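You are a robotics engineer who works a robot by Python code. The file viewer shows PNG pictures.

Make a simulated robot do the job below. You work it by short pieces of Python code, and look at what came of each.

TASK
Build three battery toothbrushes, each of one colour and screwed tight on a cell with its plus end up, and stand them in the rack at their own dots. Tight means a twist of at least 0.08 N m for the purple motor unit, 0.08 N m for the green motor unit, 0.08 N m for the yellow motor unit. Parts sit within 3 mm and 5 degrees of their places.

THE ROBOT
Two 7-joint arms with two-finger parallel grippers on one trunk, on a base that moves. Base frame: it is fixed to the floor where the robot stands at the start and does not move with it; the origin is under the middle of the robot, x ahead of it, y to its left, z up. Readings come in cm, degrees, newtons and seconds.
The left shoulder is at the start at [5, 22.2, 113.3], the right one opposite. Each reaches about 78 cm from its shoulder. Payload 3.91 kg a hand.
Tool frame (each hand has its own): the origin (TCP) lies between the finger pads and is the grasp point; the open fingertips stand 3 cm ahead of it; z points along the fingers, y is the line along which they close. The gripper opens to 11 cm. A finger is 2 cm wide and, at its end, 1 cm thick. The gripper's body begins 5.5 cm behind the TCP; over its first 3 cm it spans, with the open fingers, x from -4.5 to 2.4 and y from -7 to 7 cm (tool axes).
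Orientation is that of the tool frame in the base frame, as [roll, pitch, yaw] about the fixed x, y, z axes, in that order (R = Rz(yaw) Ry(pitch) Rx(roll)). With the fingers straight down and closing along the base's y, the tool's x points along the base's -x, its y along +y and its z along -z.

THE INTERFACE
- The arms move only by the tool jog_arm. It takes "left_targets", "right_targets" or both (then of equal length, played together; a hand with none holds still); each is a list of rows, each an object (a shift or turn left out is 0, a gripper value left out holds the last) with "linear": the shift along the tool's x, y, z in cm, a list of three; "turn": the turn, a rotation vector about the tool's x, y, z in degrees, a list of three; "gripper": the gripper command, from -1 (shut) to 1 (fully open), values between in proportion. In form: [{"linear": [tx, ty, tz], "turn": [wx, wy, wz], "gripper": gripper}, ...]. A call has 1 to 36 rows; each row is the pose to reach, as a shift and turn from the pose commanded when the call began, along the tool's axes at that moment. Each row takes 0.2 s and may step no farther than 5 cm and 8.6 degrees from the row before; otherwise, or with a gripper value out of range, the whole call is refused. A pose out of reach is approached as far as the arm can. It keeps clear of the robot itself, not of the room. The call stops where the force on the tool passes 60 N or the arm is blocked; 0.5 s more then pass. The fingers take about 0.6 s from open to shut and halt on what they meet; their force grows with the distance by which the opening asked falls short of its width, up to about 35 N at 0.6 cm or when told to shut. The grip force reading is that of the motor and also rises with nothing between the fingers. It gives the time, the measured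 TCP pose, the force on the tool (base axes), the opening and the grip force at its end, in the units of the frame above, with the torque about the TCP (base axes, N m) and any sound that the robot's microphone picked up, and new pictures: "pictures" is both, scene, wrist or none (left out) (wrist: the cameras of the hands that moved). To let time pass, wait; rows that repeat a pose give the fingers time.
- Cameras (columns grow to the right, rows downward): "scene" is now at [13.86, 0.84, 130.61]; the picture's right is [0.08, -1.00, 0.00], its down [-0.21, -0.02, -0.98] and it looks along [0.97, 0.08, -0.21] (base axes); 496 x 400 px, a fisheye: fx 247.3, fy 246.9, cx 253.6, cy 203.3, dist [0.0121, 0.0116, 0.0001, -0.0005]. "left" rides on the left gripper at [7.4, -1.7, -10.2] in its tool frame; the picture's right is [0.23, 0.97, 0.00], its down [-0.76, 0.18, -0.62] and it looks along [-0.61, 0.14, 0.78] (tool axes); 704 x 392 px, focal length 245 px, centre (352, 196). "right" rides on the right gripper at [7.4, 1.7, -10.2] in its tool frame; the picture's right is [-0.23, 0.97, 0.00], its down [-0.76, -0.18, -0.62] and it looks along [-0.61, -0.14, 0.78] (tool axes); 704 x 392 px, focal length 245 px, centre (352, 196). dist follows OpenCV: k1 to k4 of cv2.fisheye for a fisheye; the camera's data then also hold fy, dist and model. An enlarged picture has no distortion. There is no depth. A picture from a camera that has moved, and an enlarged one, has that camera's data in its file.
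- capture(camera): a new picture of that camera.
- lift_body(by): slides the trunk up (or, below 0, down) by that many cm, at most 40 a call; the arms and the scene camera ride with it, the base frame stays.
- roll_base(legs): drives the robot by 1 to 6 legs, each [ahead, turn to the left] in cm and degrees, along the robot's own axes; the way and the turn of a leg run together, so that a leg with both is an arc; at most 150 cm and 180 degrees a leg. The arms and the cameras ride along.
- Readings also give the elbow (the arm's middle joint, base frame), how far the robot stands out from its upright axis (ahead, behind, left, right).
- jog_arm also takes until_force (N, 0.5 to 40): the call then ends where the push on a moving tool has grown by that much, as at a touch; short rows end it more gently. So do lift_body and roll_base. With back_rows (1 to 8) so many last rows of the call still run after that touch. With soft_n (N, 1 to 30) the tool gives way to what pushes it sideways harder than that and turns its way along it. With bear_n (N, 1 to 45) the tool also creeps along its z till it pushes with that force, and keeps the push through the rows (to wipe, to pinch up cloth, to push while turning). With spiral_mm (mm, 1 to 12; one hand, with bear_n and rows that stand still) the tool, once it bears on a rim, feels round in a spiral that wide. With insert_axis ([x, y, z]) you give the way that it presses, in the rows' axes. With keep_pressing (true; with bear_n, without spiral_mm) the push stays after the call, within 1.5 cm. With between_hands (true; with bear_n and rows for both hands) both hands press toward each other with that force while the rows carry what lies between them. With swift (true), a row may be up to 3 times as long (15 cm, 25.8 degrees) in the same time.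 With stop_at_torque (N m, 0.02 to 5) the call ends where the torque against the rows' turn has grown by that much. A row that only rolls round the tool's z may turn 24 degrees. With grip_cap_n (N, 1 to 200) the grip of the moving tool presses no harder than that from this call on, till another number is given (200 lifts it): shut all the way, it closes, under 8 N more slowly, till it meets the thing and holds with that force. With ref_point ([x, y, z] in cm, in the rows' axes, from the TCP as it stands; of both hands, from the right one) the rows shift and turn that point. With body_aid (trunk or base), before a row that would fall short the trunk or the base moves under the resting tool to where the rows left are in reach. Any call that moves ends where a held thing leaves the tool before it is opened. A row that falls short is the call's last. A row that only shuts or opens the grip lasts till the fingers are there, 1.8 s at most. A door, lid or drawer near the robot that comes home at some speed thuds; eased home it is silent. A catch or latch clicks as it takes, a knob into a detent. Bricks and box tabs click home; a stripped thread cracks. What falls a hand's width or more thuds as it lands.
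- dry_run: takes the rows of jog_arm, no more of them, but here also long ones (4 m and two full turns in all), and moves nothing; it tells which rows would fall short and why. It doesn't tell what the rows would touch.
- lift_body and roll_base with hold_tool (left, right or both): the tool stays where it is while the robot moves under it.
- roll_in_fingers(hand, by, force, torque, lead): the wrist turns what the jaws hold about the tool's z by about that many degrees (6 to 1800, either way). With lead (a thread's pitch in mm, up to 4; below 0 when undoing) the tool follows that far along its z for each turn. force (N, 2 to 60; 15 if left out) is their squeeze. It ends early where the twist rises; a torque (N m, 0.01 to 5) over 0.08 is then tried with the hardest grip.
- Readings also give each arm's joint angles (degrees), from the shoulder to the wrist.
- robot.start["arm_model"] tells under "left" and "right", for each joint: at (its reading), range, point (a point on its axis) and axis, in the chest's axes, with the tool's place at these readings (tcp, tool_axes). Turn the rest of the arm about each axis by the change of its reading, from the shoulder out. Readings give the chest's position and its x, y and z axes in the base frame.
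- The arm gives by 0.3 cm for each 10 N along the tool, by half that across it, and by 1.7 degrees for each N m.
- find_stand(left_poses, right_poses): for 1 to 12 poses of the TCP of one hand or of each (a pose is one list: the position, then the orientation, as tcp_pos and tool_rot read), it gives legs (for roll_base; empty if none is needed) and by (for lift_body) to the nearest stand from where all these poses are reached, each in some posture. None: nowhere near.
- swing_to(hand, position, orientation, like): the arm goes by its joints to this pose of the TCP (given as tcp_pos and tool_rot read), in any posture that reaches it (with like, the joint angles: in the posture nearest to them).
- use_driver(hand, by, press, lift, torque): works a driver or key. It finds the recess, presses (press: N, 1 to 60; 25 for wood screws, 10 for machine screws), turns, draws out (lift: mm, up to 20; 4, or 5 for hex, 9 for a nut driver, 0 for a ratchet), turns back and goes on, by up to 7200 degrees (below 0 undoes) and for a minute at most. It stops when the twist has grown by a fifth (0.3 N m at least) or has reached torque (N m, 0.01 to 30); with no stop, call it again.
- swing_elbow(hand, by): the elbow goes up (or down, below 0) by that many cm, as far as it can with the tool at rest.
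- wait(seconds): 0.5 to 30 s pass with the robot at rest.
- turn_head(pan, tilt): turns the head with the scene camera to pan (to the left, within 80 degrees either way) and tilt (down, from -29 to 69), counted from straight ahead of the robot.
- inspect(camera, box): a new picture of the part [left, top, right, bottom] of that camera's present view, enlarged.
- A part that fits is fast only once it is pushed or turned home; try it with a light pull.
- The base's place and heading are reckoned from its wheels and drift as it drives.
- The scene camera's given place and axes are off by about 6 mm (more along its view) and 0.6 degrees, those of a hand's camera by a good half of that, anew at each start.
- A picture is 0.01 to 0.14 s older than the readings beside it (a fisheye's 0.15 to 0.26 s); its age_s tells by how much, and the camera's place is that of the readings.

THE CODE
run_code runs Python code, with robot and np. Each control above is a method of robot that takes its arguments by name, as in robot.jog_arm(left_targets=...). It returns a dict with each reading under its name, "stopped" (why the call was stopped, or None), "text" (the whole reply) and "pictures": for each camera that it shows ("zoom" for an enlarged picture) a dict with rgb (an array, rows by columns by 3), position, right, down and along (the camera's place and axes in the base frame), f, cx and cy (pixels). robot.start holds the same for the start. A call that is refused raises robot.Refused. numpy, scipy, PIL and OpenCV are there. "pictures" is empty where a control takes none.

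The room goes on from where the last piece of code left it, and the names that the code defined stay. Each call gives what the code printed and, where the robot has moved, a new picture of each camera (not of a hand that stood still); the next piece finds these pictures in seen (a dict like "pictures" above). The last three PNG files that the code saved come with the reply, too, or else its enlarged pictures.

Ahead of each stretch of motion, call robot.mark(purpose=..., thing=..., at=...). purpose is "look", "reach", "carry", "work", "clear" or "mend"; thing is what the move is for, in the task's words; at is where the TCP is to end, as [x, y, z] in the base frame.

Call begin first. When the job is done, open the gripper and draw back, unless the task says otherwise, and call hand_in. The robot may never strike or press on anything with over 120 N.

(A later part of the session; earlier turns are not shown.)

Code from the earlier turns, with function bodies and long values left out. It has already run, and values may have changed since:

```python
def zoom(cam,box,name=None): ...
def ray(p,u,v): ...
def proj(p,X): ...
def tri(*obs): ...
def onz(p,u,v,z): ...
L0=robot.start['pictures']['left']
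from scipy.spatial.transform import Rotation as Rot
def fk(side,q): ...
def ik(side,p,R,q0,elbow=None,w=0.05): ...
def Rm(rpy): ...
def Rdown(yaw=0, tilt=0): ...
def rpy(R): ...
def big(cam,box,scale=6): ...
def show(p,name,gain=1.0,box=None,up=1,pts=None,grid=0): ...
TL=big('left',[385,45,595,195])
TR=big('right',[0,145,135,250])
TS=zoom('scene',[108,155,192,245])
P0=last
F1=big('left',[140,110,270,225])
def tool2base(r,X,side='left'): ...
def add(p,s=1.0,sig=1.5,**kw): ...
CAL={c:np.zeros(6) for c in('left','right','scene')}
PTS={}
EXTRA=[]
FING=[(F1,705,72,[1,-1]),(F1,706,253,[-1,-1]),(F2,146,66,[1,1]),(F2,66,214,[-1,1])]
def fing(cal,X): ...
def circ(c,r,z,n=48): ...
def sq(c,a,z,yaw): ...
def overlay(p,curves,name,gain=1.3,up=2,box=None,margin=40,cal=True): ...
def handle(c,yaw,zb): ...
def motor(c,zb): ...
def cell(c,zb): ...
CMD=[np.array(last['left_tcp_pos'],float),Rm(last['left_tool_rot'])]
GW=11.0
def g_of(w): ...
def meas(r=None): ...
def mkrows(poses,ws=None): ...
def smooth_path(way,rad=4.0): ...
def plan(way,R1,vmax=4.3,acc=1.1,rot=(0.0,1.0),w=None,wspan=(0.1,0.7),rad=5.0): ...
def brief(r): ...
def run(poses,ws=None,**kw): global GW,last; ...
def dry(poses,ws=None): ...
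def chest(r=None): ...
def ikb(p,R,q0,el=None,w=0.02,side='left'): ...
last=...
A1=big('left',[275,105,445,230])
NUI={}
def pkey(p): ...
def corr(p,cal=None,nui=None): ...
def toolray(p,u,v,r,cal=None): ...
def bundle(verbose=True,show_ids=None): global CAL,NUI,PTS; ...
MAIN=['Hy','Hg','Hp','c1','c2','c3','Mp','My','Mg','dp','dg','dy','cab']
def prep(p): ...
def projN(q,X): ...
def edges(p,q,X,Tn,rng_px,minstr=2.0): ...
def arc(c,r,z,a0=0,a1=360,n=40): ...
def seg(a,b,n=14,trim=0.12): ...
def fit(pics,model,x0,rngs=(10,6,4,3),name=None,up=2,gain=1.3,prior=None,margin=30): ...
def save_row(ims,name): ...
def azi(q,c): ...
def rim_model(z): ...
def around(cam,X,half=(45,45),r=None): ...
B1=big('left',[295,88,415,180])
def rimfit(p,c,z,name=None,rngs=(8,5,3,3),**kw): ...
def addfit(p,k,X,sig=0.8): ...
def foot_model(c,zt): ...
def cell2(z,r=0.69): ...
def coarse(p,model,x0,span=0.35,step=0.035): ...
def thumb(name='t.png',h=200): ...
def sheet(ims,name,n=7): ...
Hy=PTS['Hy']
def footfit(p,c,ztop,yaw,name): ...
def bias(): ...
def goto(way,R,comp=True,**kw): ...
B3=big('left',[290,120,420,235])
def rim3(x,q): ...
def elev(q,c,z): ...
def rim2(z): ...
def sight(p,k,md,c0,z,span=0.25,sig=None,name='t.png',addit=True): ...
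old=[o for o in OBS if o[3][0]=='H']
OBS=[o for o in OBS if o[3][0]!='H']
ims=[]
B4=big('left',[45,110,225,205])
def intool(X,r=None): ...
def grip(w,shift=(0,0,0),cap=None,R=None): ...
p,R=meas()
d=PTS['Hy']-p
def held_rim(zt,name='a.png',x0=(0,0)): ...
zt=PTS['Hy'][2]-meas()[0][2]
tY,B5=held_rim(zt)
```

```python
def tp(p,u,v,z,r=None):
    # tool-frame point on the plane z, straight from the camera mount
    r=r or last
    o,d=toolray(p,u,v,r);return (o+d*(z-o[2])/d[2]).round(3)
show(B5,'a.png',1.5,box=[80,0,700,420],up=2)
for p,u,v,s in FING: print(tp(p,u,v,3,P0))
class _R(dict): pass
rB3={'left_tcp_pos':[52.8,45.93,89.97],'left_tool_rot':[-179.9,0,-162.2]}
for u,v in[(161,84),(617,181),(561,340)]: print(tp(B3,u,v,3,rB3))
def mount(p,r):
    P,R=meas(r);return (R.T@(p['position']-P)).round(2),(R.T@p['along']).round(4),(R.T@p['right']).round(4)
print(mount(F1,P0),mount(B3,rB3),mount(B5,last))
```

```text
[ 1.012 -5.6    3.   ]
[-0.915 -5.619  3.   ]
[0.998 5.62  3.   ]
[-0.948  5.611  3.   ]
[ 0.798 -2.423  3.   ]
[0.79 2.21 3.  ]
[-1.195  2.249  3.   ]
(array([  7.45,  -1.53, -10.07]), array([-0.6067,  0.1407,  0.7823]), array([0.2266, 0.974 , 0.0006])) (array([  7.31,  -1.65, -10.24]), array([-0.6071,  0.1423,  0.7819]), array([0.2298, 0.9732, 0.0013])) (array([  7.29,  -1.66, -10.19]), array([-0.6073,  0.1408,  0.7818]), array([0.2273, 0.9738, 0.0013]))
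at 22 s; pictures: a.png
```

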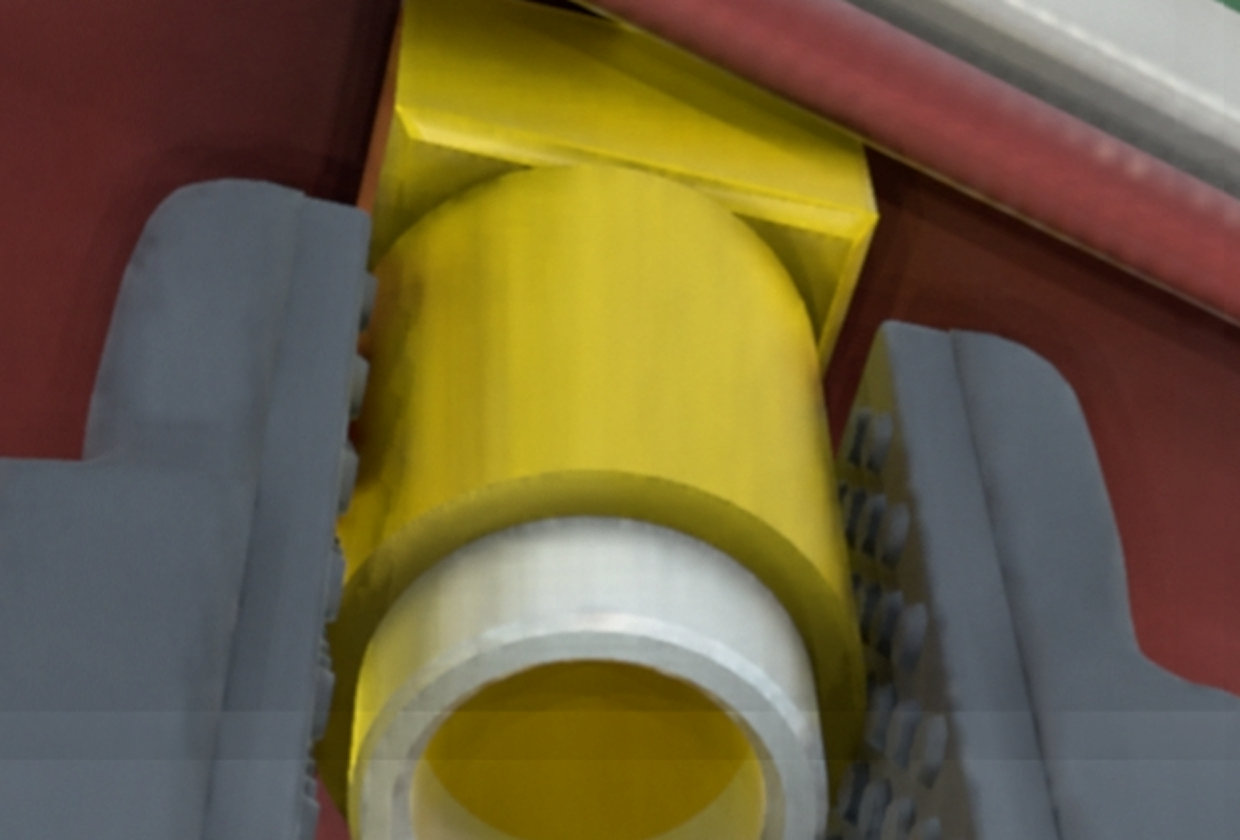

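```python
RD_=[(TL,P0),(A1,{'left_tcp_pos':[50.6,36.05,105.96],'left_tool_rot':[-179.8,0,-170.2]}),(B1,{'left_tcp_pos':[52.36,45.99,94.92],'left_tool_rot':[-179.9,0,-162.7]}),(B3,rB3),(B5,last),(L0,robot.start)]
for p,r_ in RD_: print(mount(p,r_))
for i in range(3):
    cpt=robot.capture(camera='left');print(cpt['pictures']['left']['position'],cpt.get('left_tcp_pos'))
print(last['pictures'].keys(), seen['left']['position'], B5['position'])
cr=robot.capture(camera='right')['pictures']['right'];print(cr['position'],TR['position'],cr['along'],TR['along'])
cs=robot.capture(camera='scene')['pictures']['scene'];print(cs['position'],TS['position'],cs['along'],TS['along'])
```

```text
(array([  7.45,  -1.53, -10.07]), array([-0.6067,  0.1407,  0.7823]), array([0.2266, 0.974 , 0.0006]))
(array([  7.47,  -1.79, -10.19]), array([-0.6063,  0.1445,  0.782 ]), array([ 0.2282,  0.9736, -0.003 ]))
(array([  7.3,  -1.7, -10.1]), array([-0.6069,  0.1429,  0.7818]), array([ 0.2279,  0.9737, -0.0011]))
(array([  7.31,  -1.65, -10.24]), array([-0.6071,  0.1423,  0.7819]), array([0.2298, 0.9732, 0.0013]))
(array([  7.29,  -1.66, -10.19]), array([-0.6073,  0.1408,  0.7818]), array([0.2273, 0.9738, 0.0013]))
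(array([  7.38,  -1.62, -10.04]), array([-0.6076,  0.1422,  0.7814]), array([ 0.2277,  0.9737, -0.    ]))
[ 46.05  42.16 100.19] None
[ 46.05  42.16 100.19] None
[ 46.05  42.16 100.19] None
dict_keys([]) [ 46.05  42.16 100.19] [ 46.05  42.16 100.19]
[ 49.1  -28.71 107.13] [ 49.1  -28.71 107.13] [ 0.6376  0.3226 -0.6995] [ 0.6377  0.3226 -0.6995]
[ 30.26   8.67 125.3 ] [ 30.26   8.67 125.58] [ 0.6925  0.2716 -0.6683] [ 0.6926  0.2716 -0.6682]
at 22 s; pictures: none, as the robot has not moved
```

```python
MT=np.array([7.37,-1.68,-10.15]);al=np.array([-0.607,0.142,0.7819]);ri=np.array([0.2279,0.9737,0.0]);al/=np.linalg.norm(al);ri-=al*(ri@al);ri/=np.linalg.norm(ri);MA=np.array([ri,np.cross(al,ri),al]).T
def frompose(p,P,R):
    q=dict(p);q['position']=P+R@MT;q['right'],q['down'],q['along']=(R@MA).T;return q
sav=(OBS,dict(CAL),dict(PTS),dict(NUI),list(EXTRA))
EXTRA=[e for e in EXTRA if e is not fing]
bundle(show_ids=['Hy','Hp','c3','dp'])
rd={pkey(p):r_ for p,r_ in RD_};cache={}
def alt(p):
    if p['cam']!='left': return p
    if id(p) not in cache: cache[id(p)]=frompose(p,*meas(rd[pkey(p)]))
    return cache[id(p)]
RD_=RD_[:5];rd={pkey(p):r_ for p,r_ in RD_}
OBS=[(alt(o[0]),)+o[1:] for o in sav[0]];NUI={}
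bundle(show_ids=['Hy','Hp','c3','dp'])
OBS,CAL,PTS,NUI,EXTRA=sav
```

```text
rms 0.47
left [-0.08  0.02 -0.11 -0.4  -0.11  0.28] [0.11 0.17 0.17 0.13 0.12 0.16]
right [ 0.1   0.11  0.09  0.15  0.05 -0.14] [0.2  0.19 0.2  0.22 0.17 0.15]
scene [-0.45 -0.04 -0.87 -0.09  0.15  0.22] [0.16 0.19 0.18 0.18 0.15 0.15]
Hp [61.4  42.41 90.36] [0.15 0.13 0.21]
Hy [52.48 46.04 90.37] [0.14 0.12 0.21]
c3 [58.56 32.98 89.49] [0.14 0.12 0.2 ]
dp [66.24  5.95 86.  ] [0.15 0.15 0.2 ]
nui [np.float64(0.01), np.float64(0.04), np.float64(0.04), np.float64(0.02)] [np.float64(0.05), np.float64(0.09), np.float64(0.05), np.float64(0.07)]
Traceback (most recent call last):
  File "code40", line 8, in <module>
    rd={pkey(p):r_ for p,r_ in RD_};cache={}
        ~~~~^^^
  File "code29", line 5, in pkey
    def pkey(p): return (p['cam'],)+tuple(np.round(p['position'],2))
                         ~^^^^^^^
KeyError: 'cam'
at 22 s; pictures: none, as the robot has not moved
```

```python
RD_=RD_[:5];rd={pkey(p):r_ for p,r_ in RD_};cache={}
def alt(p):
    if p['cam']!='left': return p
    if id(p) not in cache: cache[id(p)]=frompose(p,*meas(rd[pkey(p)]))
    return cache[id(p)]
OBS=[(alt(o[0]),)+o[1:] for o in sav[0]];NUI={}
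bundle(show_ids=['Hy','Hp','c3','dp'])
OBS,CAL,PTS,NUI,EXTRA=sav
```

```text
rms 0.4
left [-0.05  0.03 -0.1  -0.16 -0.05  0.22] [0.1  0.16 0.17 0.12 0.12 0.16]
right [ 0.11  0.12  0.07  0.16  0.08 -0.24] [0.2  0.19 0.2  0.22 0.17 0.15]
scene [-0.3   0.   -0.9  -0.13  0.    0.13] [0.16 0.19 0.18 0.18 0.15 0.15]
Hp [61.33 42.42 90.26] [0.15 0.13 0.21]
Hy [52.4  46.06 90.26] [0.14 0.12 0.21]
c3 [58.5  32.96 89.4 ] [0.14 0.12 0.2 ]
dp [66.2   5.91 85.97] [0.15 0.15 0.2 ]
nui [np.float64(0.01), np.float64(0.03), np.float64(0.02), np.float64(0.02)] [np.float64(0.03), np.float64(0.06), np.float64(0.03), np.float64(0.01)]
at 22 s; pictures: none, as the robot has not moved
```

```python
def implied(p):
    A=np.array([p['right'],p['down'],p['along']],float).T;U,_,V=np.linalg.svd(A);R=(U@V)@MA.T
    return np.array(p['position'])-R@MT,R
def blend(p,r_,w):
    P1,R1=meas(r_);P2,R2=implied(p)
    return frompose(p,P1*w+P2*(1-w),R2@Rot.from_rotvec(w*Rot.from_matrix(R2.T@R1).as_rotvec()).as_matrix())
def toolray(p,u,v,r=None,cal=None):
    return ray(corr(frompose(p,np.zeros(3),np.eye(3)),cal,{}),u,v)
FING2=FING+[(B3,161,84,0),(B3,617,181,0),(B3,561,340,0),(B5,80+367/2,208/2,0),(B5,80+886/2,321/2,0)]
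def fing(cal,X):
    Q=[]
    for p,u,v,s in FING2:
        o,d=toolray(p,u,v,None,cal);Q.append(o+d*(3.0-o[2])/d[2])
    Q=np.array(Q)
    hw=np.array([(Q[2:4,1].mean()-Q[:2,1].mean())/2-5.5,(Q[5,1]-Q[4,1])/2-2.2])
    return np.array([(Q[:4,0].mean()*2+Q[5:7,0].mean())/3/0.05,Q[:4,1].mean()/0.02,Q[4:6,1].mean()/0.02,Q[7:9,1].mean()/0.03,(hw[0]-hw[1])/0.02,(hw[1]-0.08)/0.06,(Q[2:4,0].mean()-Q[:2,0].mean())/0.03,(Q[[0,2],1].mean()-Q[[1,3],1].mean())/0.04])
EXTRA=[e for e in EXTRA if e.__name__!='fing']+[fing]
RAW=list(sav[0])
for w in (0,0.5,1.0):
    cache={}
    def alt(p):
        if p['cam']!='left': return p
        if id(p) not in cache: cache[id(p)]=blend(p,rd[pkey(p)],w)
        return cache[id(p)]
    OBS=[(alt(o[0]),)+o[1:] for o in RAW];NUI={}
    print('w',w);bundle(show_ids=['Hy','Hp','c3','dp']);print(fing(CAL,None).round(1))
```

```text
w 0
rms 0.48
left [-0.04 -0.    0.09 -0.35 -0.06  0.26] [0.03 0.05 0.08 0.12 0.09 0.09]
right [ 0.06  0.14  0.23  0.1   0.11 -0.15] [0.17 0.15 0.19 0.21 0.17 0.11]
scene [-0.44  0.   -0.66 -0.12  0.09  0.2 ] [0.13 0.15 0.11 0.17 0.13 0.1 ]
Hp [61.47 42.51 90.16] [0.09 0.05 0.11]
Hy [52.54 46.14 90.17] [0.07 0.05 0.11]
c3 [58.63 33.07 89.29] [0.08 0.04 0.1 ]
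dp [66.32  6.05 85.81] [0.11 0.06 0.11]
nui [np.float64(0.02), np.float64(0.05), np.float64(0.04), np.float64(0.03)] [np.float64(0.06), np.float64(0.1), np.float64(0.05), np.float64(0.07)]
[ 0.3  0.6 -0.5 -0.2  0.8  0.   0.   0.2]
w 0.5
rms 0.41
left [-0.05  0.03  0.09 -0.24 -0.03  0.27] [0.03 0.05 0.09 0.11 0.09 0.09]
right [ 0.08  0.16  0.22  0.12  0.14 -0.18] [0.17 0.15 0.19 0.21 0.17 0.11]
scene [-0.34  0.02 -0.68 -0.13  0.02  0.19] [0.12 0.15 0.11 0.17 0.12 0.1 ]
Hp [61.47 42.5  90.12] [0.09 0.05 0.11]
Hy [52.53 46.14 90.13] [0.07 0.04 0.11]
c3 [58.63 33.04 89.26] [0.08 0.04 0.1 ]
dp [66.31  6.   85.8 ] [0.11 0.06 0.11]
nui [np.float64(0.01), np.float64(0.03), np.float64(0.01), np.float64(0.01)] [np.float64(0.06), np.float64(0.06), np.float64(0.03), np.float64(0.03)]
[ 0.4  0.5 -0.5 -0.2  0.8  0.   0.1  0.2]
w 1.0
rms 0.41
left [-0.06  0.06  0.09 -0.11 -0.    0.27] [0.03 0.05 0.09 0.11 0.09 0.1 ]
right [ 0.1   0.17  0.2   0.13  0.16 -0.2 ] [0.17 0.15 0.19 0.21 0.17 0.11]
scene [-0.25  0.03 -0.7  -0.15 -0.05  0.18] [0.12 0.15 0.11 0.17 0.12 0.1 ]
Hp [61.47 42.49 90.08] [0.09 0.05 0.11]
Hy [52.53 46.14 90.08] [0.07 0.05 0.11]
c3 [58.62 33.02 89.23] [0.08 0.04 0.1 ]
dp [66.3   5.96 85.79] [0.11 0.06 0.11]
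nui [np.float64(0.01), np.float64(0.04), np.float64(0.01), np.float64(0.02)] [np.float64(0.05), np.float64(0.08), np.float64(0.02), np.float64(0.01)]
[ 0.5  0.6 -0.5 -0.2  0.8  0.1  0.3  0.2]
at 22 s; pictures: none, as the robot has not moved
```

```python
W_=0.65;cache={}
def alt(p):
    if p['cam']!='left': return p
    if id(p) not in cache: cache[id(p)]=blend(p,rd[pkey(p)],W_)
    return cache[id(p)]
OBS=[(alt(o[0]),)+o[1:] for o in RAW];NUI={}
bundle(show_ids=MAIN+['pFL','pBR','gFL','gBR','yFR','yBL','yBR'])
_big=big
def big(cam,box,scale=6):
    p=_big(cam,box,scale)
    return blend(p,last,W_) if cam=='left' else p
def ptool(p): return implied(p)
def intool(X,p):
    P,R=implied(p);return (R.T@(np.array(X,float)-P)).round(3)
def held_rim(zt,name='a.png',x0=(0,0)):
    B=big('left',[290,110,420,235]);p,R=implied(B)
    c=p+R@np.array([x0[0],x0[1],-zt]);md=rim2(c[2])
    x,a,b=fit(B,md,coarse(B,md,c[:2],0.3),rngs=(4,3),name=name,up=1.5,margin=260)
    t=intool([x[0],x[1],c[2]],B);print('held rim',t,a,b);return t,B
B5b=big('left',[290,110,420,235]);ztY=PTS['Hy'][2]-implied(B5b)[0][2]
tY,B5b=held_rim(ztY,None)
a_,b_=tp(B5,80+398/2,103/2,3.95-ztY),tp(B5,80+877/2,215/2,3.95-ztY);print(a_,b_,np.degrees(np.arctan2(b_[0]-a_[0],b_[1]-a_[1])))
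SOCK={'p':(PTS['pFL']+PTS['pFR']+PTS['pBL']+PTS['pBR'])/4,'g':(PTS['gFL']+PTS['gFR']+PTS['gBL']+PTS['gBR'])/4,'y':(PTS['yFR']+PTS['yBL'])/2}
RYAW=-np.degrees(np.arctan2(PTS['dp'][0]-PTS['dy'][0],PTS['dp'][1]-PTS['dy'][1]));print(SOCK,RYAW)
S=SOCK['y'];Rr=Rdown(RYAW-0.2)
tg=S-Rr@np.array([tY[0],tY[1],0]);tg[2]=S[2]+1.0+5.7-ztY
robot.mark(purpose='carry',thing='yellow handle',at=[tg[0],tg[1],tg[2]-2.8])
p=CMD[0]
r=goto([[p[0],p[1],99],[tg[0],tg[1],99],tg],Rr,comp=False,rot=(0.08,0.8))
```

```text
rms 0.4
left [-0.05  0.04  0.09 -0.2  -0.02  0.27] [0.03 0.05 0.09 0.11 0.09 0.09]
right [ 0.08  0.16  0.21  0.12  0.14 -0.18] [0.17 0.15 0.19 0.21 0.17 0.11]
scene [-0.32  0.02 -0.69 -0.14 -0.    0.19] [0.12 0.15 0.11 0.17 0.12 0.1 ]
Hg [60.04 58.22 90.11] [0.1  0.08 0.11]
Hp [61.47 42.5  90.11] [0.09 0.05 0.11]
Hy [52.53 46.14 90.11] [0.07 0.04 0.11]
Mg [68.22 59.86 93.25] [0.13 0.12 0.13]
Mp [68.98 49.46 93.25] [0.12 0.09 0.13]
My [68.59 54.65 93.26] [0.13 0.11 0.13]
c1 [57.86 43.4  89.25] [0.08 0.04 0.1 ]
c2 [58.25 38.22 89.25] [0.08 0.03 0.1 ]
c3 [58.62 33.04 89.25] [0.08 0.04 0.1 ]
cab [72.98 51.16 91.57] [0.16 0.15 0.16]
dg [66.23 -1.51 85.8 ] [0.12 0.08 0.11]
dp [66.31  5.99 85.8 ] [0.11 0.06 0.11]
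dy [66.15 -9.03 85.8 ] [0.13 0.1  0.11]
gBR [71.21 -3.08 87.56] [0.14 0.09 0.12]
gFL [68.33 -0.06 87.56] [0.13 0.08 0.12]
pBR [71.28  4.43 87.56] [0.12 0.07 0.12]
pFL [68.39  7.47 87.56] [0.12 0.07 0.11]
yBL [71.18 -7.65 87.56] [0.15 0.1  0.12]
yBR [ 71.15 -10.62  87.56] [0.16 0.11 0.12]
yFR [ 68.21 -10.54  87.56] [0.15 0.11 0.12]
nui [np.float64(0.01), np.float64(0.03), np.float64(0.01), np.float64(0.01)] [np.float64(0.06), np.float64(0.07), np.float64(0.03), np.float64(0.02)]
held rim [-0.045  0.019 -0.099] 0.34 0.9
[ 1.206 -1.23   3.851] [1.16  1.273 3.851] -1.052860245056971
{'p': array([69.84856227,  5.93955226, 87.5567564 ]), 'g': array([69.76737849, -1.57182303, 87.55703133]), 'y': array([69.69271925, -9.09673179, 87.55863409])} -0.6132062366936107
t 26.7 stop None | pos [69.78 -9.06 94.14] rot [-180.0, -0.1, 179.3] | d cmd [ 0.13  0.06 -0.02] [0.   0.1  0.11] | F [0.7, 0.3, 0.1] M [0.0, -0.01, 0.0] | w 2.4 gf 22.2 | q [84.8, 11.6, -81.0, 64.5, 82.1, -95.0, 74.0] el [60.38, 18.19, 111.16] chest [18.35, 7.0, 113.39]
   >> left joints allow a turn about the tool's z of: [240.0, -100.0]
at 27 s; pictures: scene, left, 118_zoom.png, 119_zoom.png, 120_zoom.png
```

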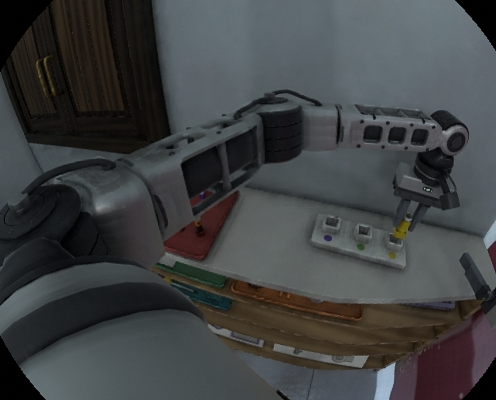

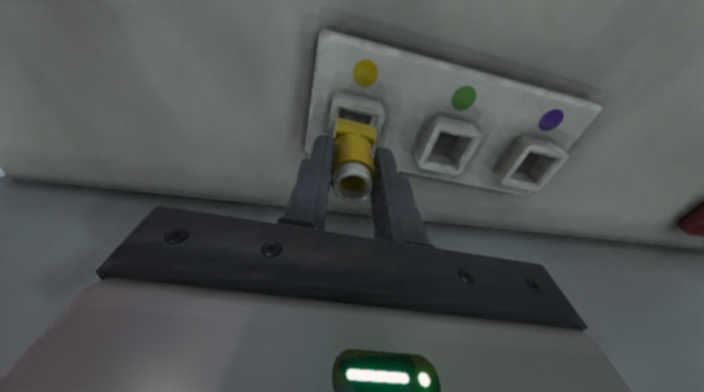

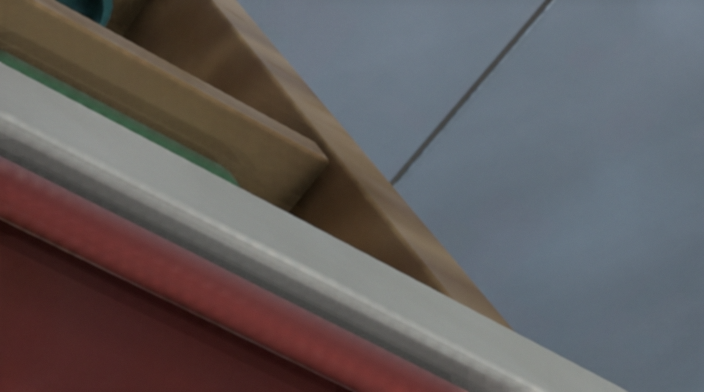

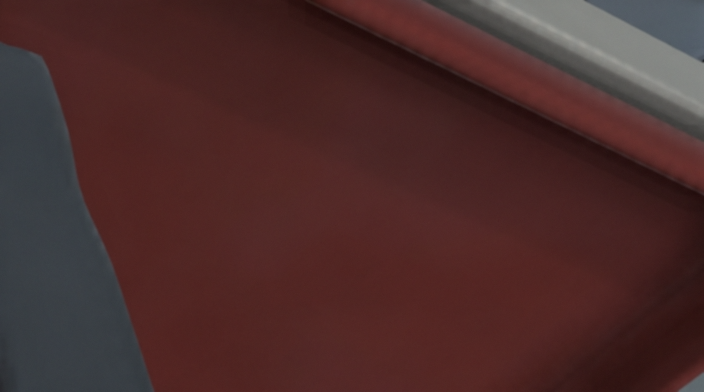

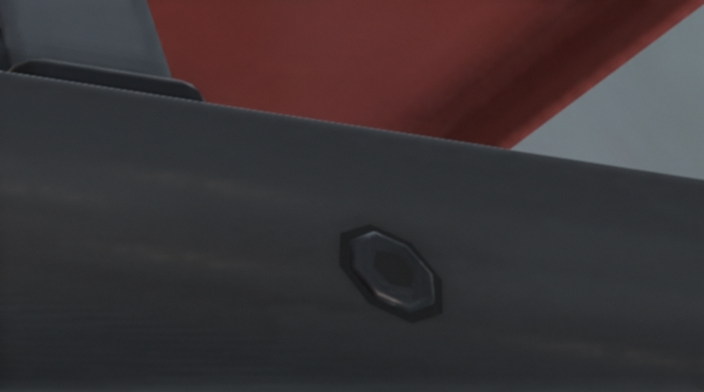

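```python
C1=big('left',[320,50,580,205])
def sockc(S,yaw=RYAW): return [sq(S,2.95,S[2],yaw),sq(S,2.62,S[2]-0.2,yaw)]
P,R=implied(C1)
def heldc(P,R,t,zt,dyaw=0):
    c=P+R@np.array([t[0],t[1],-zt]);yaw=np.degrees(np.arctan2(-R[1,0],-R[0,0]))+dyaw
    return [sq(c,2.5,c[2]-3.95,yaw),sq(c,2.5,c[2]-5.7,yaw),circ(c,1.0,c[2])]
cv=sum([sockc(SOCK[k]) for k in 'ygp'],[])+heldc(P,R,tY,ztY)+[circ(PTS['d'+k],0.8,PTS['d'+k][2]) for k in 'ygp']
overlay(C1,cv,'a.png',up=1.1,gain=1.4)
CR=big('right',[235,100,325,215]);overlay(CR,sockc(SOCK['y'])+heldc(P,R,tY,ztY),'b.png',up=2,gain=1.6)
```

```text
at 27 s; pictures: a.png, b.png
```

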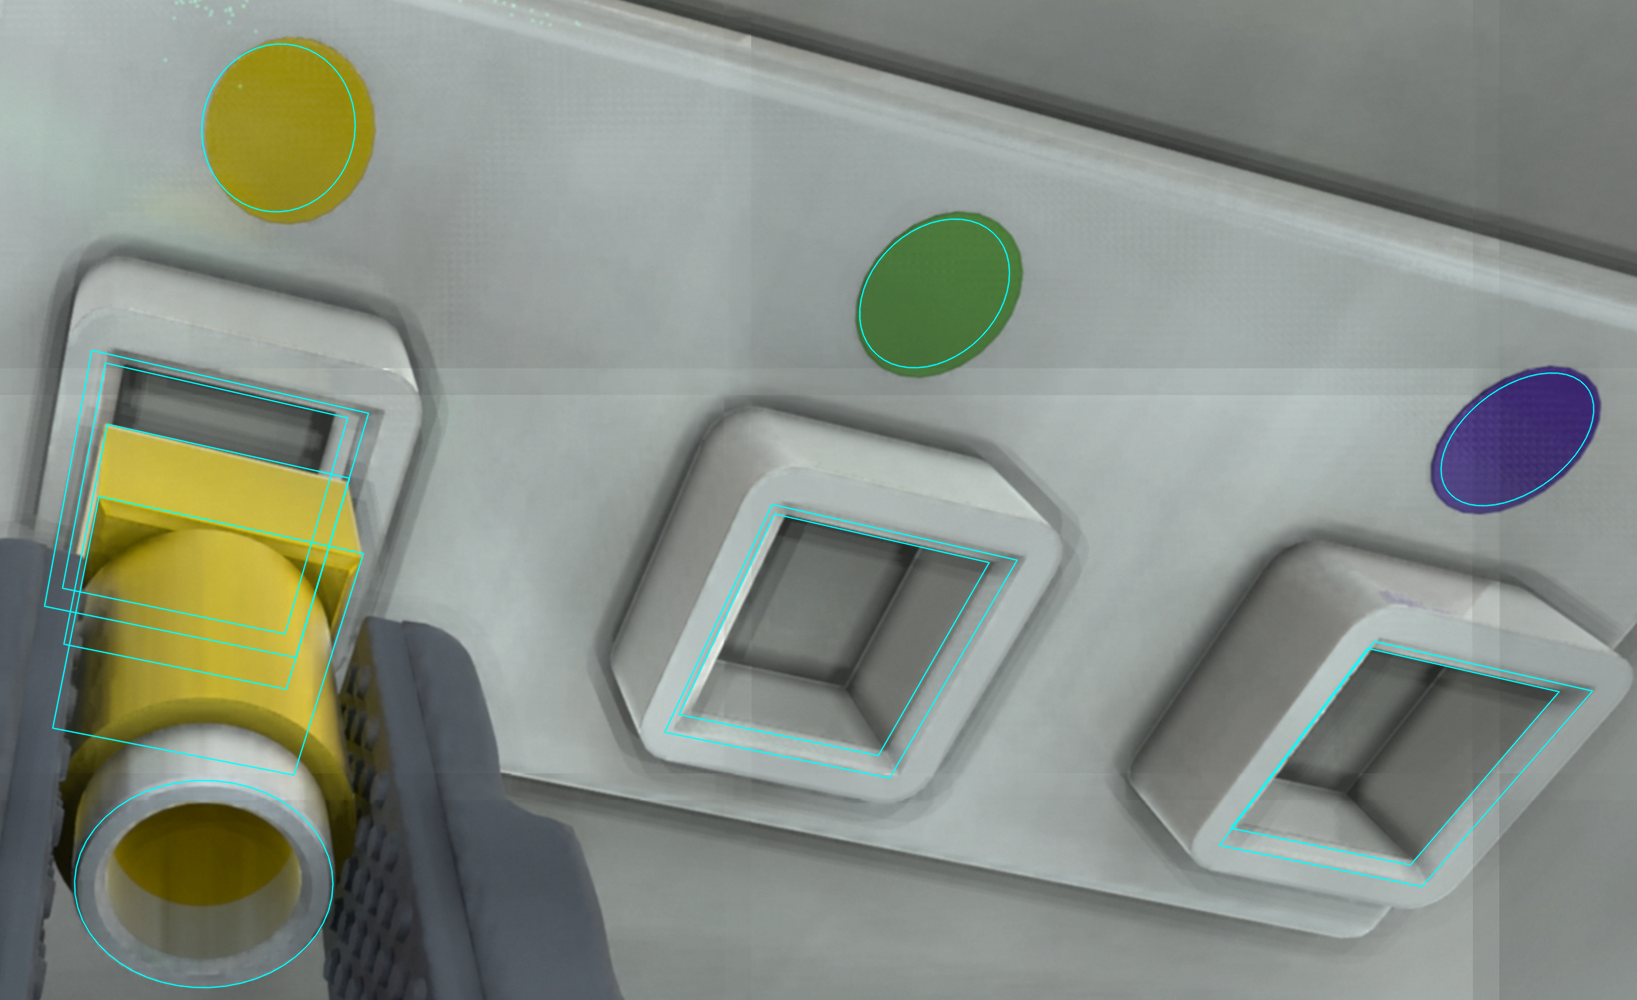

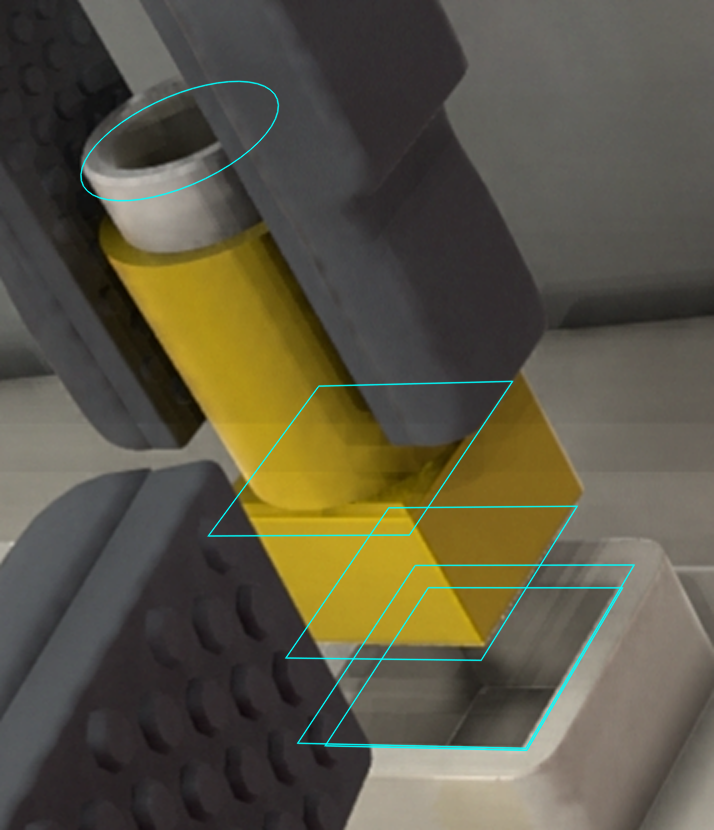

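```python
def dotm(z): return lambda x,q:[arc(x,0.885,z,0,360,48)]
old=[o for o in OBS if o[3] in('dp','dg','dy')];OBS=[o for o in OBS if o[3] not in('dp','dg','dy')];ims=[]
for p,u,v,k,sg in old+[(C1,0,0,k,1) for k in('dy','dg','dp')]:
    print(p['cam'],k,sight(p,k,dotm(PTS[k][2]),PTS[k],PTS[k][2],0.2,sig=0.4 if p['cam']=='scene' else 0.6));ims.append(thumb())
def ovbox(p,curves,margin=40):
    q=corr(p);A=np.vstack([np.array([proj(q,X) for X in c]) for c in curves]);return np.array([int(max(0,A[:,0].min()-margin)),int(max(0,A[:,1].min()-margin))])
o1=ovbox(C1,cv);o2=ovbox(CR,sockc(SOCK['y'])+heldc(P,R,tY,ztY))
f1=lambda u,v:tuple(o1+np.array([u,v])/1.1);f2=lambda u,v:tuple(o2+np.array([u,v])/2)
add(C1,1,1.5,hFRb=f1(107,425));add(CR,1,1.2,hFRb=f2(485,646))
add(C1,1,3,gFR=f1(778,505),gFL=f1(1020,561),gBL=f1(893,774),gBR=f1(670,731),pFR=f1(1376,642),pFL=f1(1592,690),pBL=f1(1424,884),pBR=f1(1224,844),yFR=f1(103,352),yFL=f1(378,412))
cH=P+R@np.array([tY[0],tY[1],-ztY])
print(sight(C1,'hrim',rim2(cH[2]),cH,cH[2],0.2));ims.append(thumb())
add(CR,1,2,hrim=f2(180,128))
sheet(ims,'a.png');bundle(show_ids=['dp','dg','dy','hFRb','hrim','yFR','yFL','gFR','gFL','gBL','gBR'])
print(intool(PTS['hFRb'],C1),intool(PTS['hrim'],C1))
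show(C1,'b.png',1.4,box=[40,270,500,620],up=3)
```

```text
scene dp (array([66.31 ,  5.993]), 0.23, 1.0)
scene dg (array([66.237, -1.513]), 0.23, 1.0)
scene dy (array([66.162, -9.027]), 0.23, 1.0)
left dp (array([66.323,  5.992]), 0.03, 1.0)
left dg (array([66.247, -1.522]), 0.18, 1.0)
right dp (array([66.294,  5.964]), 0.5, 1.0)
right dy (array([66.143, -9.05 ]), 0.69, 1.0)
left dp (array([66.326,  5.996]), 0.61, 1.0)
left dy (array([66.155, -8.9  ]), 0.18, 1.0)
left dg (array([66.24 , -1.458]), 0.45, 1.0)
left dp (array([66.327,  5.976]), 0.46, 1.0)
(array([69.832, -9.052]), 0.34, 0.98)
rms 0.45
left [-0.09  0.07  0.15 -0.14  0.11  0.29] [0.02 0.04 0.08 0.09 0.06 0.05]
right [-0.02  0.19  0.52  0.15  0.04 -0.19] [0.08 0.1  0.16 0.18 0.14 0.06]
scene [-0.17  0.05 -0.54 -0.12 -0.18  0.21] [0.1  0.15 0.08 0.16 0.09 0.05]
dg [66.28 -1.42 85.73] [0.06 0.03 0.08]
dp [66.36  6.06 85.72] [0.06 0.03 0.08]
dy [66.2  -8.9  85.72] [0.06 0.03 0.08]
gBL [71.27 -0.04 87.48] [0.07 0.04 0.08]
gBR [71.25 -2.98 87.49] [0.08 0.04 0.08]
gFL [68.37  0.02 87.48] [0.07 0.04 0.08]
gFR [68.32 -2.93 87.49] [0.07 0.04 0.08]
hFRb [ 68.56 -10.3   88.65] [0.07 0.04 0.09]
hrim [69.81 -9.08 94.29] [0.08 0.03 0.1 ]
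yFL [68.26 -7.48 87.48] [0.07 0.05 0.08]
yFR [ 68.24 -10.42  87.49] [0.07 0.04 0.08]
nui [np.float64(0.01), np.float64(0.03), np.float64(0.01), np.float64(0.03), np.float64(0.02)] [np.float64(0.04), np.float64(0.1), np.float64(0.03), np.float64(0.02), np.float64(0.02)]
[ 1.195 -1.238  5.469] [-0.033 -0.004 -0.169]
at 27 s; pictures: a.png, b.png
```

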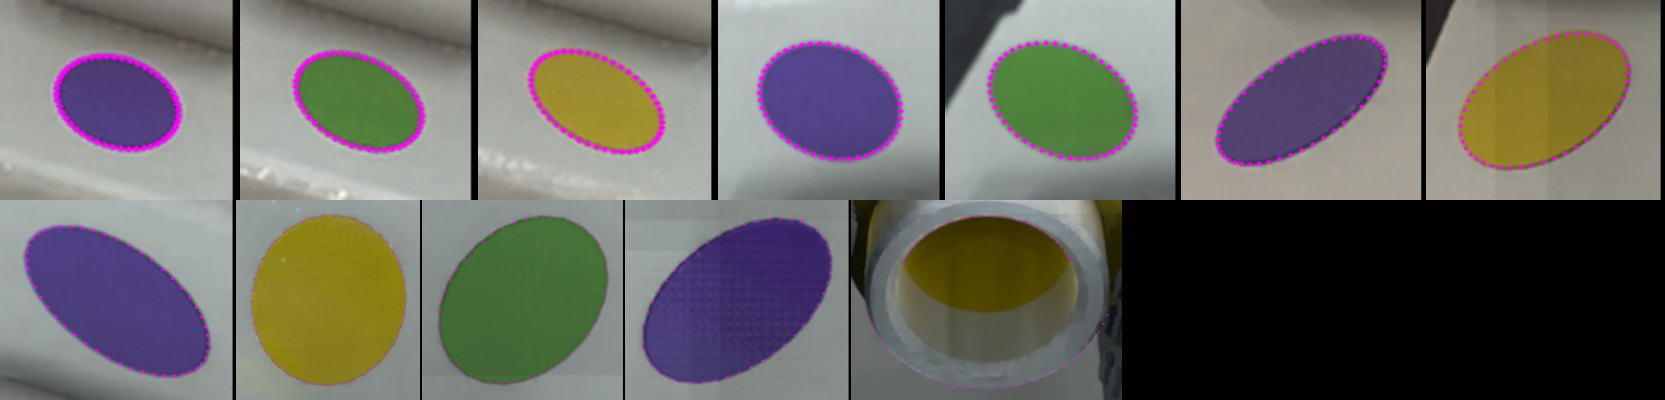

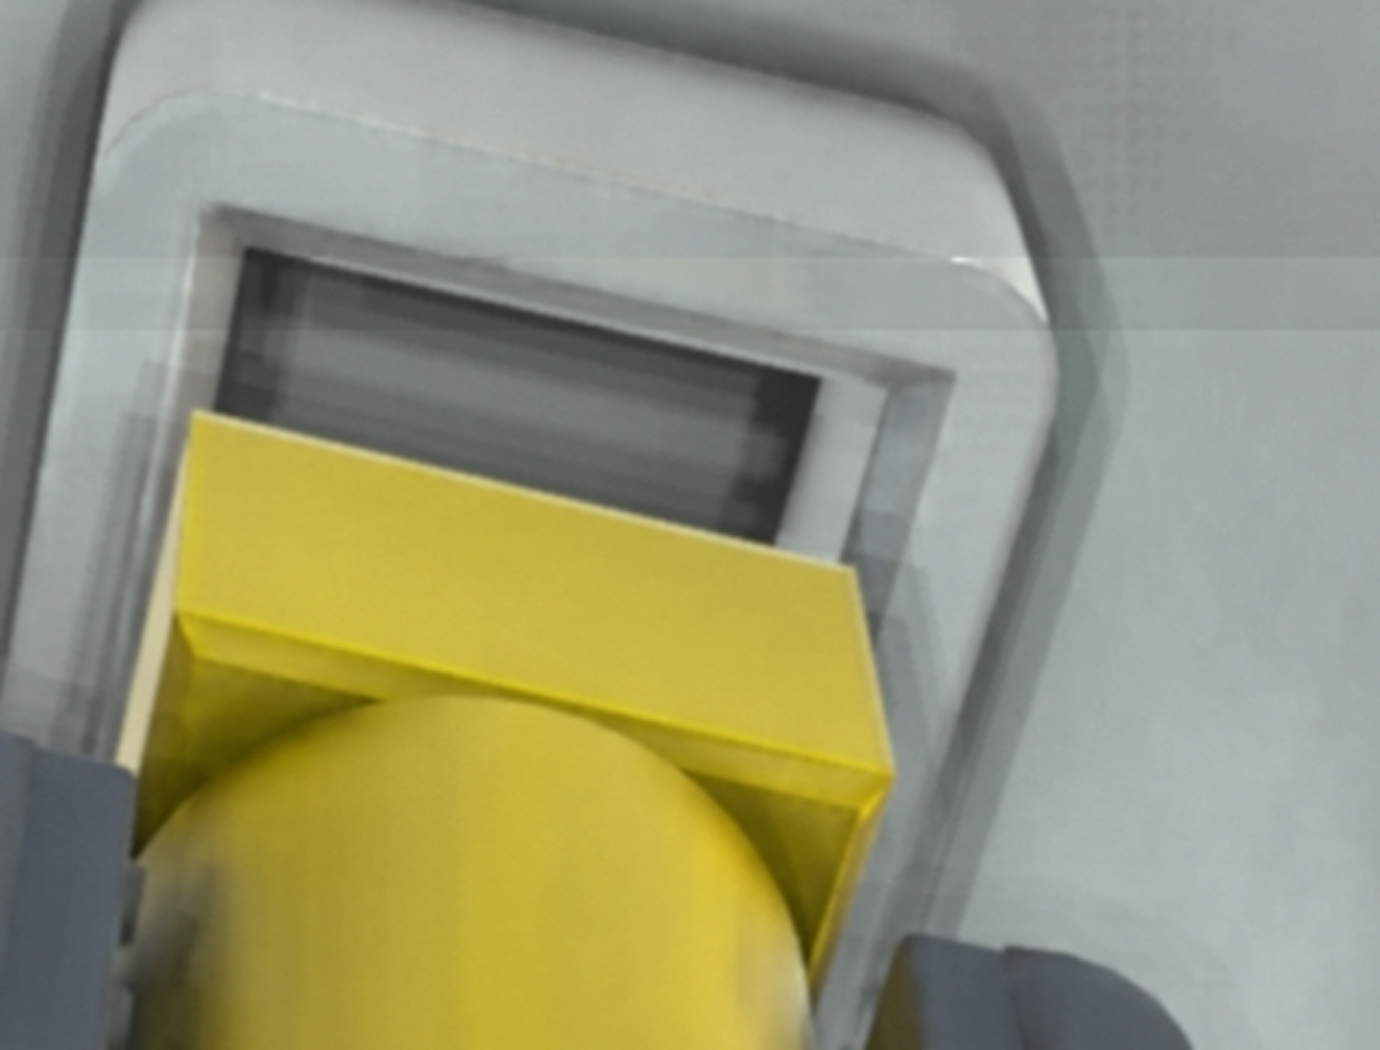

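```python
q=corr(C1);f3=lambda u,v:(40+u/3,270+v/3)
def onz(p,u,v,z):
    o,d=ray(p,u,v);return (o+d*(z-o[2])/d[2]).round(3)
s1,s2=onz(q,*f3(200,205),87.49),onz(q,*f3(957,370),87.49);h1,h2=onz(q,*f3(195,410),88.65),onz(q,*f3(855,567),88.65)
def ctr(a,b):
    d=b-a;n=np.array([d[1],-d[0],0]);return (a+b)/2+n/2,np.linalg.norm(d),-np.degrees(np.arctan2(d[0],d[1]))
print(ctr(s1,s2),ctr(h1,h2))
print('floor corner g',[onz(q,*f1(847,689),z) for z in(85.3,85.5,85.7)])
RYAW=-np.degrees(np.arctan2(PTS['dp'][0]-PTS['dy'][0],PTS['dp'][1]-PTS['dy'][1]))
off=(PTS['gFL']+PTS['gFR']+PTS['gBL']+PTS['gBR'])/4-PTS['dg'];print(off,RYAW)
SOCK={k:PTS['d'+k]+off for k in 'ygp'};print(SOCK)
```

```text
(array([69.6925, -8.9175, 87.49  ]), np.float64(2.9620001688048565), np.float64(-0.01934361152481168)) (array([69.819, -9.099, 88.65 ]), np.float64(2.484876656898688), np.float64(-1.521993537668535))
floor corner g [array([71.282,  0.102, 85.3  ]), array([71.19 , -0.013, 85.5  ]), array([71.098, -0.127, 85.7  ])]
[ 3.52251182 -0.06045676  1.75325532] -0.6009627884220786
{'y': array([69.7237897 , -8.95592172, 87.47604388]), 'g': array([69.79979586, -1.48302256, 87.48557583]), 'p': array([69.88068517,  6.00194077, 87.47768188])}
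at 27 s; pictures: none, as the robot has not moved
```

```python
def Rz(a): return Rot.from_euler('z',a,degrees=True).as_matrix()
def lower(dxy,dzs,force=8,dyaw=0,R=None,**kw):
    R=Rz(dyaw)@CMD[1] if R is None else R
    poses=[(CMD[0]+np.array([dxy[0],dxy[1],-dz]),R) for dz in dzs]
    return run(poses,None,until_force=force,**kw)
r=lower((-0.11,0.16),[0.3,0.7,1.1,1.5,2.0,2.4,2.7,2.9,3.1,3.25],8,0.9)
def side(box=[235,100,325,215],name='b.png',up=1.5):
    p=big('right',box);show(p,name,1.6,up=up);return p
CR2=side()
```

```text
t 29.5 stop stopped in row 10 (left hand): the force on the tool changed by as much as was asked; the commanded pose now lies on the row's line, as far along as the tool got | pos [69.5  -9.01 91.38] rot [-179.9, -0.2, -179.9] | d cmd [0. 0. 0.] [0. 0. 0.] | F [0.2, -0.4, 0.6] M [0.01, -0.03, 0.01] | w 2.4 gf 22.4 | q [81.9, 11.9, -81.7, 65.1, 80.1, -92.6, 75.0] el [60.05, 18.51, 109.53] chest [18.33, 7.0, 113.38]
   >> left joints allow a turn about the tool's z of: [240.0, -100.0]
   >> stopped in row 10 (left hand): the force on the tool changed by as much as was asked; the commanded pose now lies on the row's line, as far along as the tool got
at 30 s; pictures: scene, left, b.png
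```

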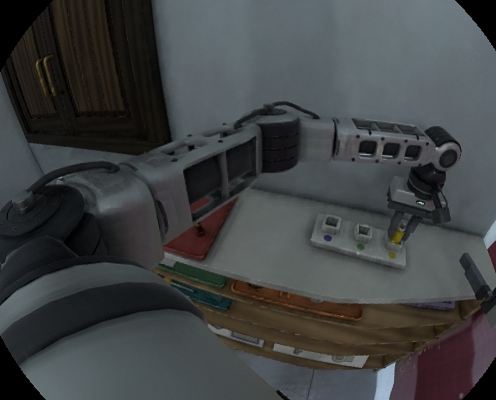

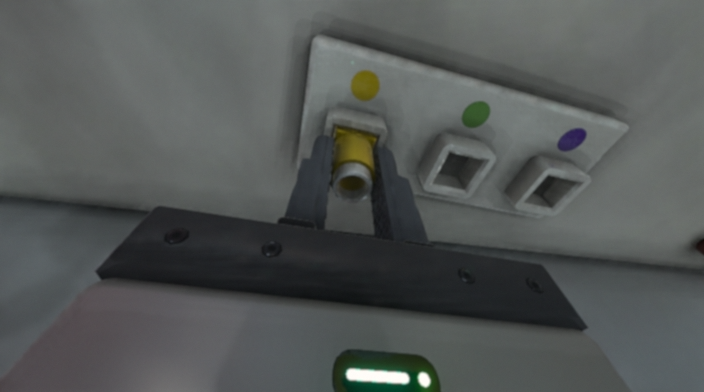

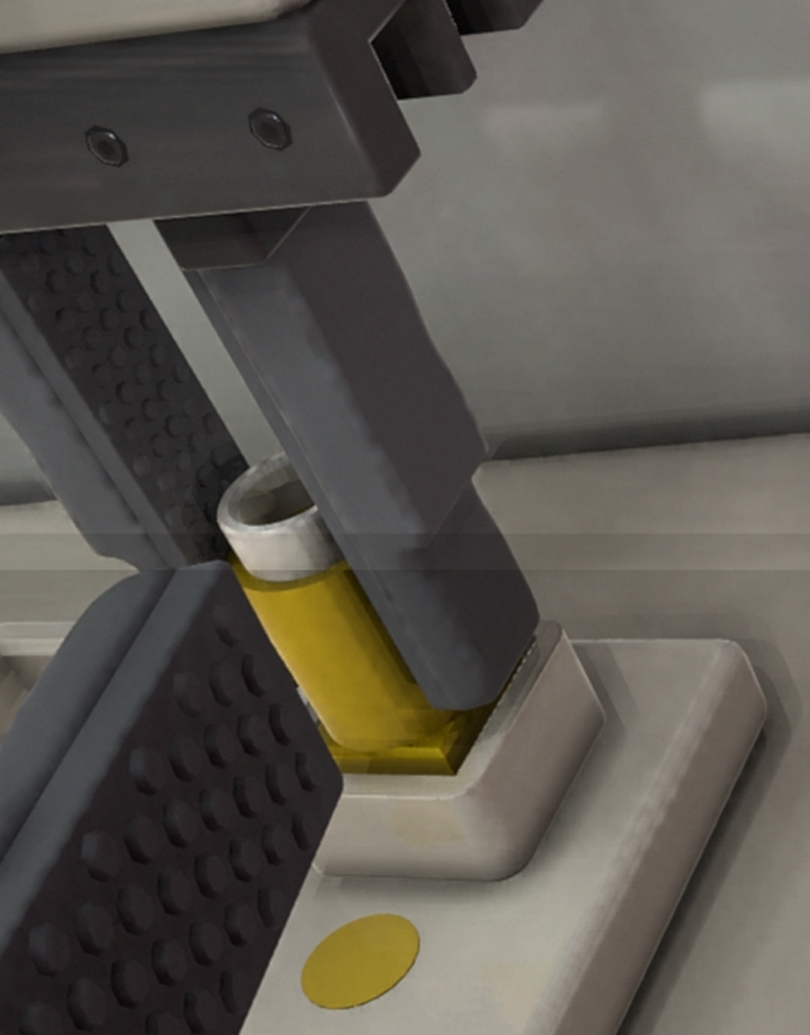

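```python
def run(poses,ws=None,**kw):
    global last,GW
    r=robot.jog_arm(left_targets=mkrows(poses,ws),**kw);last=r
    if r['stopped'] is None and not any(k in kw for k in('bear_n','soft_n')): CMD[0],CMD[1]=poses[-1][0].copy(),poses[-1][1].copy()
    elif r['stopped'] and "row's line" in r['stopped']:
        z=meas(r)[0][2];i=int(np.argmin([abs(p[2]-z) for p,_ in poses]));CMD[0]=poses[i][0].copy();CMD[0][2]=z;CMD[1]=poses[i][1].copy()
    else: CMD[0],CMD[1]=meas(r)
    if ws is not None and ws[-1] is not None: GW=ws[-1]
    brief(r);return r
def brief(r):
    p,R=meas(r)
    print('t',r['clock'],'| pos',p,'rot',r['left_tool_rot'],'| d cmd',(p-CMD[0]).round(2),np.degrees(Rot.from_matrix(R@CMD[1].T).as_rotvec()).round(2),'| F',r['left_ft_force'],'M',r['left_moment'],'| w',r['left_gripper_width'],'gf',r['left_grip_force'],'| q',r['left_joint angles'],'el',r['left_elbow'])
    known=('clock','left_','right_','trunk travel','robot x','stands out','chest','head pan','left joints allow')
    for ln in r['text'].split('\n'):
        if not ln.startswith(known): print('   >>',ln)
def release(w,thing,up):
    robot.mark(purpose='clear',thing=thing,at=(CMD[0]+[0,0,up]).tolist())
    return run([(CMD[0].copy(),CMD[1].copy())],[w])
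CMD[0]=np.array([69.54,-8.96,91.38]);CMD[1]=Rz(0.9)@Rr
release(4.4,'yellow handle',0)
Hg=PTS['Hg'];robot.mark(purpose='reach',thing='green handle',at=[Hg[0],Hg[1],Hg[2]-0.1])
p=CMD[0]
r=goto([[p[0],p[1],99.5],[Hg[0],Hg[1],99.5],[Hg[0],Hg[1],Hg[2]+4.2]],Rdown(3),comp=False,rot=(0.1,0.8))
CR3=side(box=[235,130,325,215])
D1=big('left',[295,88,415,180])
print(sight(D1,'Hg',rim2(Hg[2]),Hg,Hg[2],0.3,name='t.png'));thumb()
```

```text
t 30.1 | pos [69.58 -9.03 91.29] rot [-179.9, -0.2, -179.9] | d cmd [ 0.04 -0.07 -0.09] [-0.1   0.2   0.01] | F [-0.3, 0.0, -0.6] M [0.01, 0.05, 0.01] | w 4.37 gf 0.1 | q [81.9, 11.9, -81.7, 65.0, 80.1, -92.6, 74.9] el [60.04, 18.44, 109.43]
t 34.8 | pos [60.12 58.34 94.18] rot [-179.8, 0.0, -176.9] | d cmd [ 0.05  0.04 -0.1 ] [-0.2  -0.01  0.1 ] | F [0.7, 0.1, 0.3] M [0.02, 0.01, 0.02] | w 4.37 gf 0.0 | q [80.8, 116.7, -86.2, 92.2, 94.1, -85.4, 1.0] el [31.55, 55.18, 115.48]
(array([59.979, 58.141]), 0.5, 0.91)
at 35 s; pictures: scene, left, b.png
```

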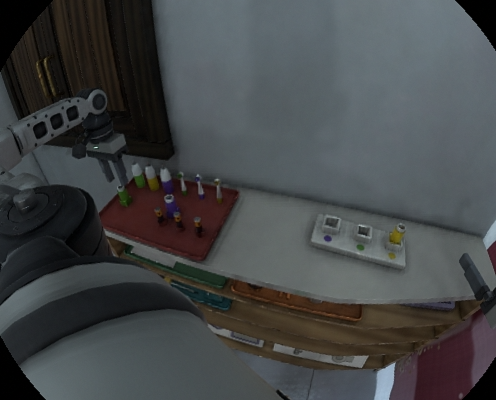

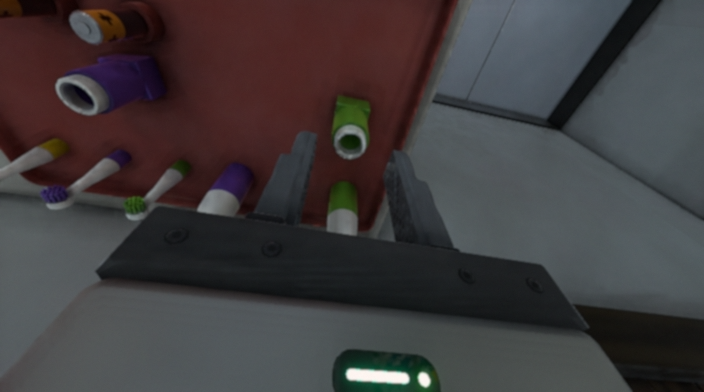

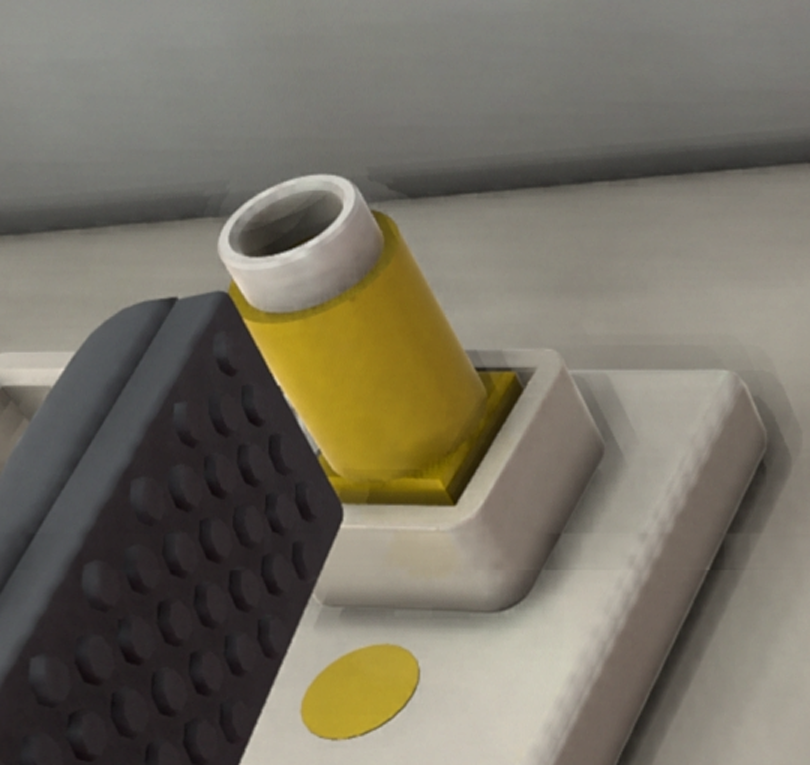

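```python
D2=big('left',[0,0,260,225]);D3=big('left',[310,170,380,240])
ims=[]
for k,md in(('Hp',rim2),('c1',cell2)):
    print(k,sight(D2,k,md(PTS[k][2]),PTS[k],PTS[k][2],0.3,sig=1.5));ims.append(thumb())
KS2=zoom('scene',[375,205,425,255]);KS2['cam']='scene'
cY=np.array([69.7,-8.95,91.45])
for p in(KS2,CR3): print(sight(p,'Ry',rim2(91.45),cY,91.45,0.3));ims.append(thumb())
sheet(ims,'a.png')
bundle(show_ids=MAIN+['Ry'])
Hg=PTS['Hg']
overlay(D1,[sq(Hg,2.5,Hg[2]-3.98,3),sq(Hg,2.5,Hg[2]-5.64,3),circ(Hg,1.25,Hg[2]-0.7),circ(Hg,1.0,Hg[2])],'b.png',up=2.2)
show(D2,'c.png',1.4)
```

```text
Hp (array([61.424, 42.6  ]), 0.4, 0.78)
c1 (array([57.858, 43.543]), 0.37, 0.86)
(array([69.836, -9.049]), 0.22, 1.0)
(array([69.792, -8.838]), 0.29, 0.98)
rms 0.5
left [-0.07  0.07  0.12 -0.08  0.07  0.26] [0.02 0.04 0.08 0.09 0.05 0.04]
right [-0.07  0.17  0.38  0.11  0.16 -0.21] [0.07 0.1  0.14 0.18 0.12 0.06]
scene [-0.18  0.   -0.56 -0.2  -0.17  0.2 ] [0.1  0.14 0.08 0.16 0.09 0.04]
Hg [59.96 58.15 90.12] [0.06 0.04 0.08]
Hp [61.46 42.51 90.07] [0.06 0.03 0.08]
Hy [52.52 46.15 90.09] [0.06 0.03 0.08]
Mg [68.24 59.93 93.16] [0.1  0.09 0.1 ]
Mp [69.   49.51 93.16] [0.09 0.07 0.1 ]
My [68.61 54.71 93.17] [0.1  0.08 0.1 ]
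Ry [69.62 -8.98 91.61] [0.07 0.04 0.08]
c1 [57.88 43.45 89.17] [0.06 0.03 0.08]
c2 [58.26 38.24 89.18] [0.06 0.03 0.08]
c3 [58.64 33.06 89.18] [0.06 0.03 0.08]
cab [72.99 51.22 91.47] [0.13 0.13 0.14]
dg [66.23 -1.43 85.76] [0.06 0.03 0.08]
dp [66.31  6.05 85.75] [0.06 0.03 0.08]
dy [66.16 -8.9  85.75] [0.06 0.03 0.08]
nui [np.float64(0.03), np.float64(0.03), np.float64(0.02), np.float64(0.02), np.float64(0.03), np.float64(0.03)] [np.float64(0.02), np.float64(0.08), np.float64(0.03), np.float64(0.04), np.float64(0.03), np.float64(0.03)]
at 35 s; pictures: a.png, b.png, c.png
```

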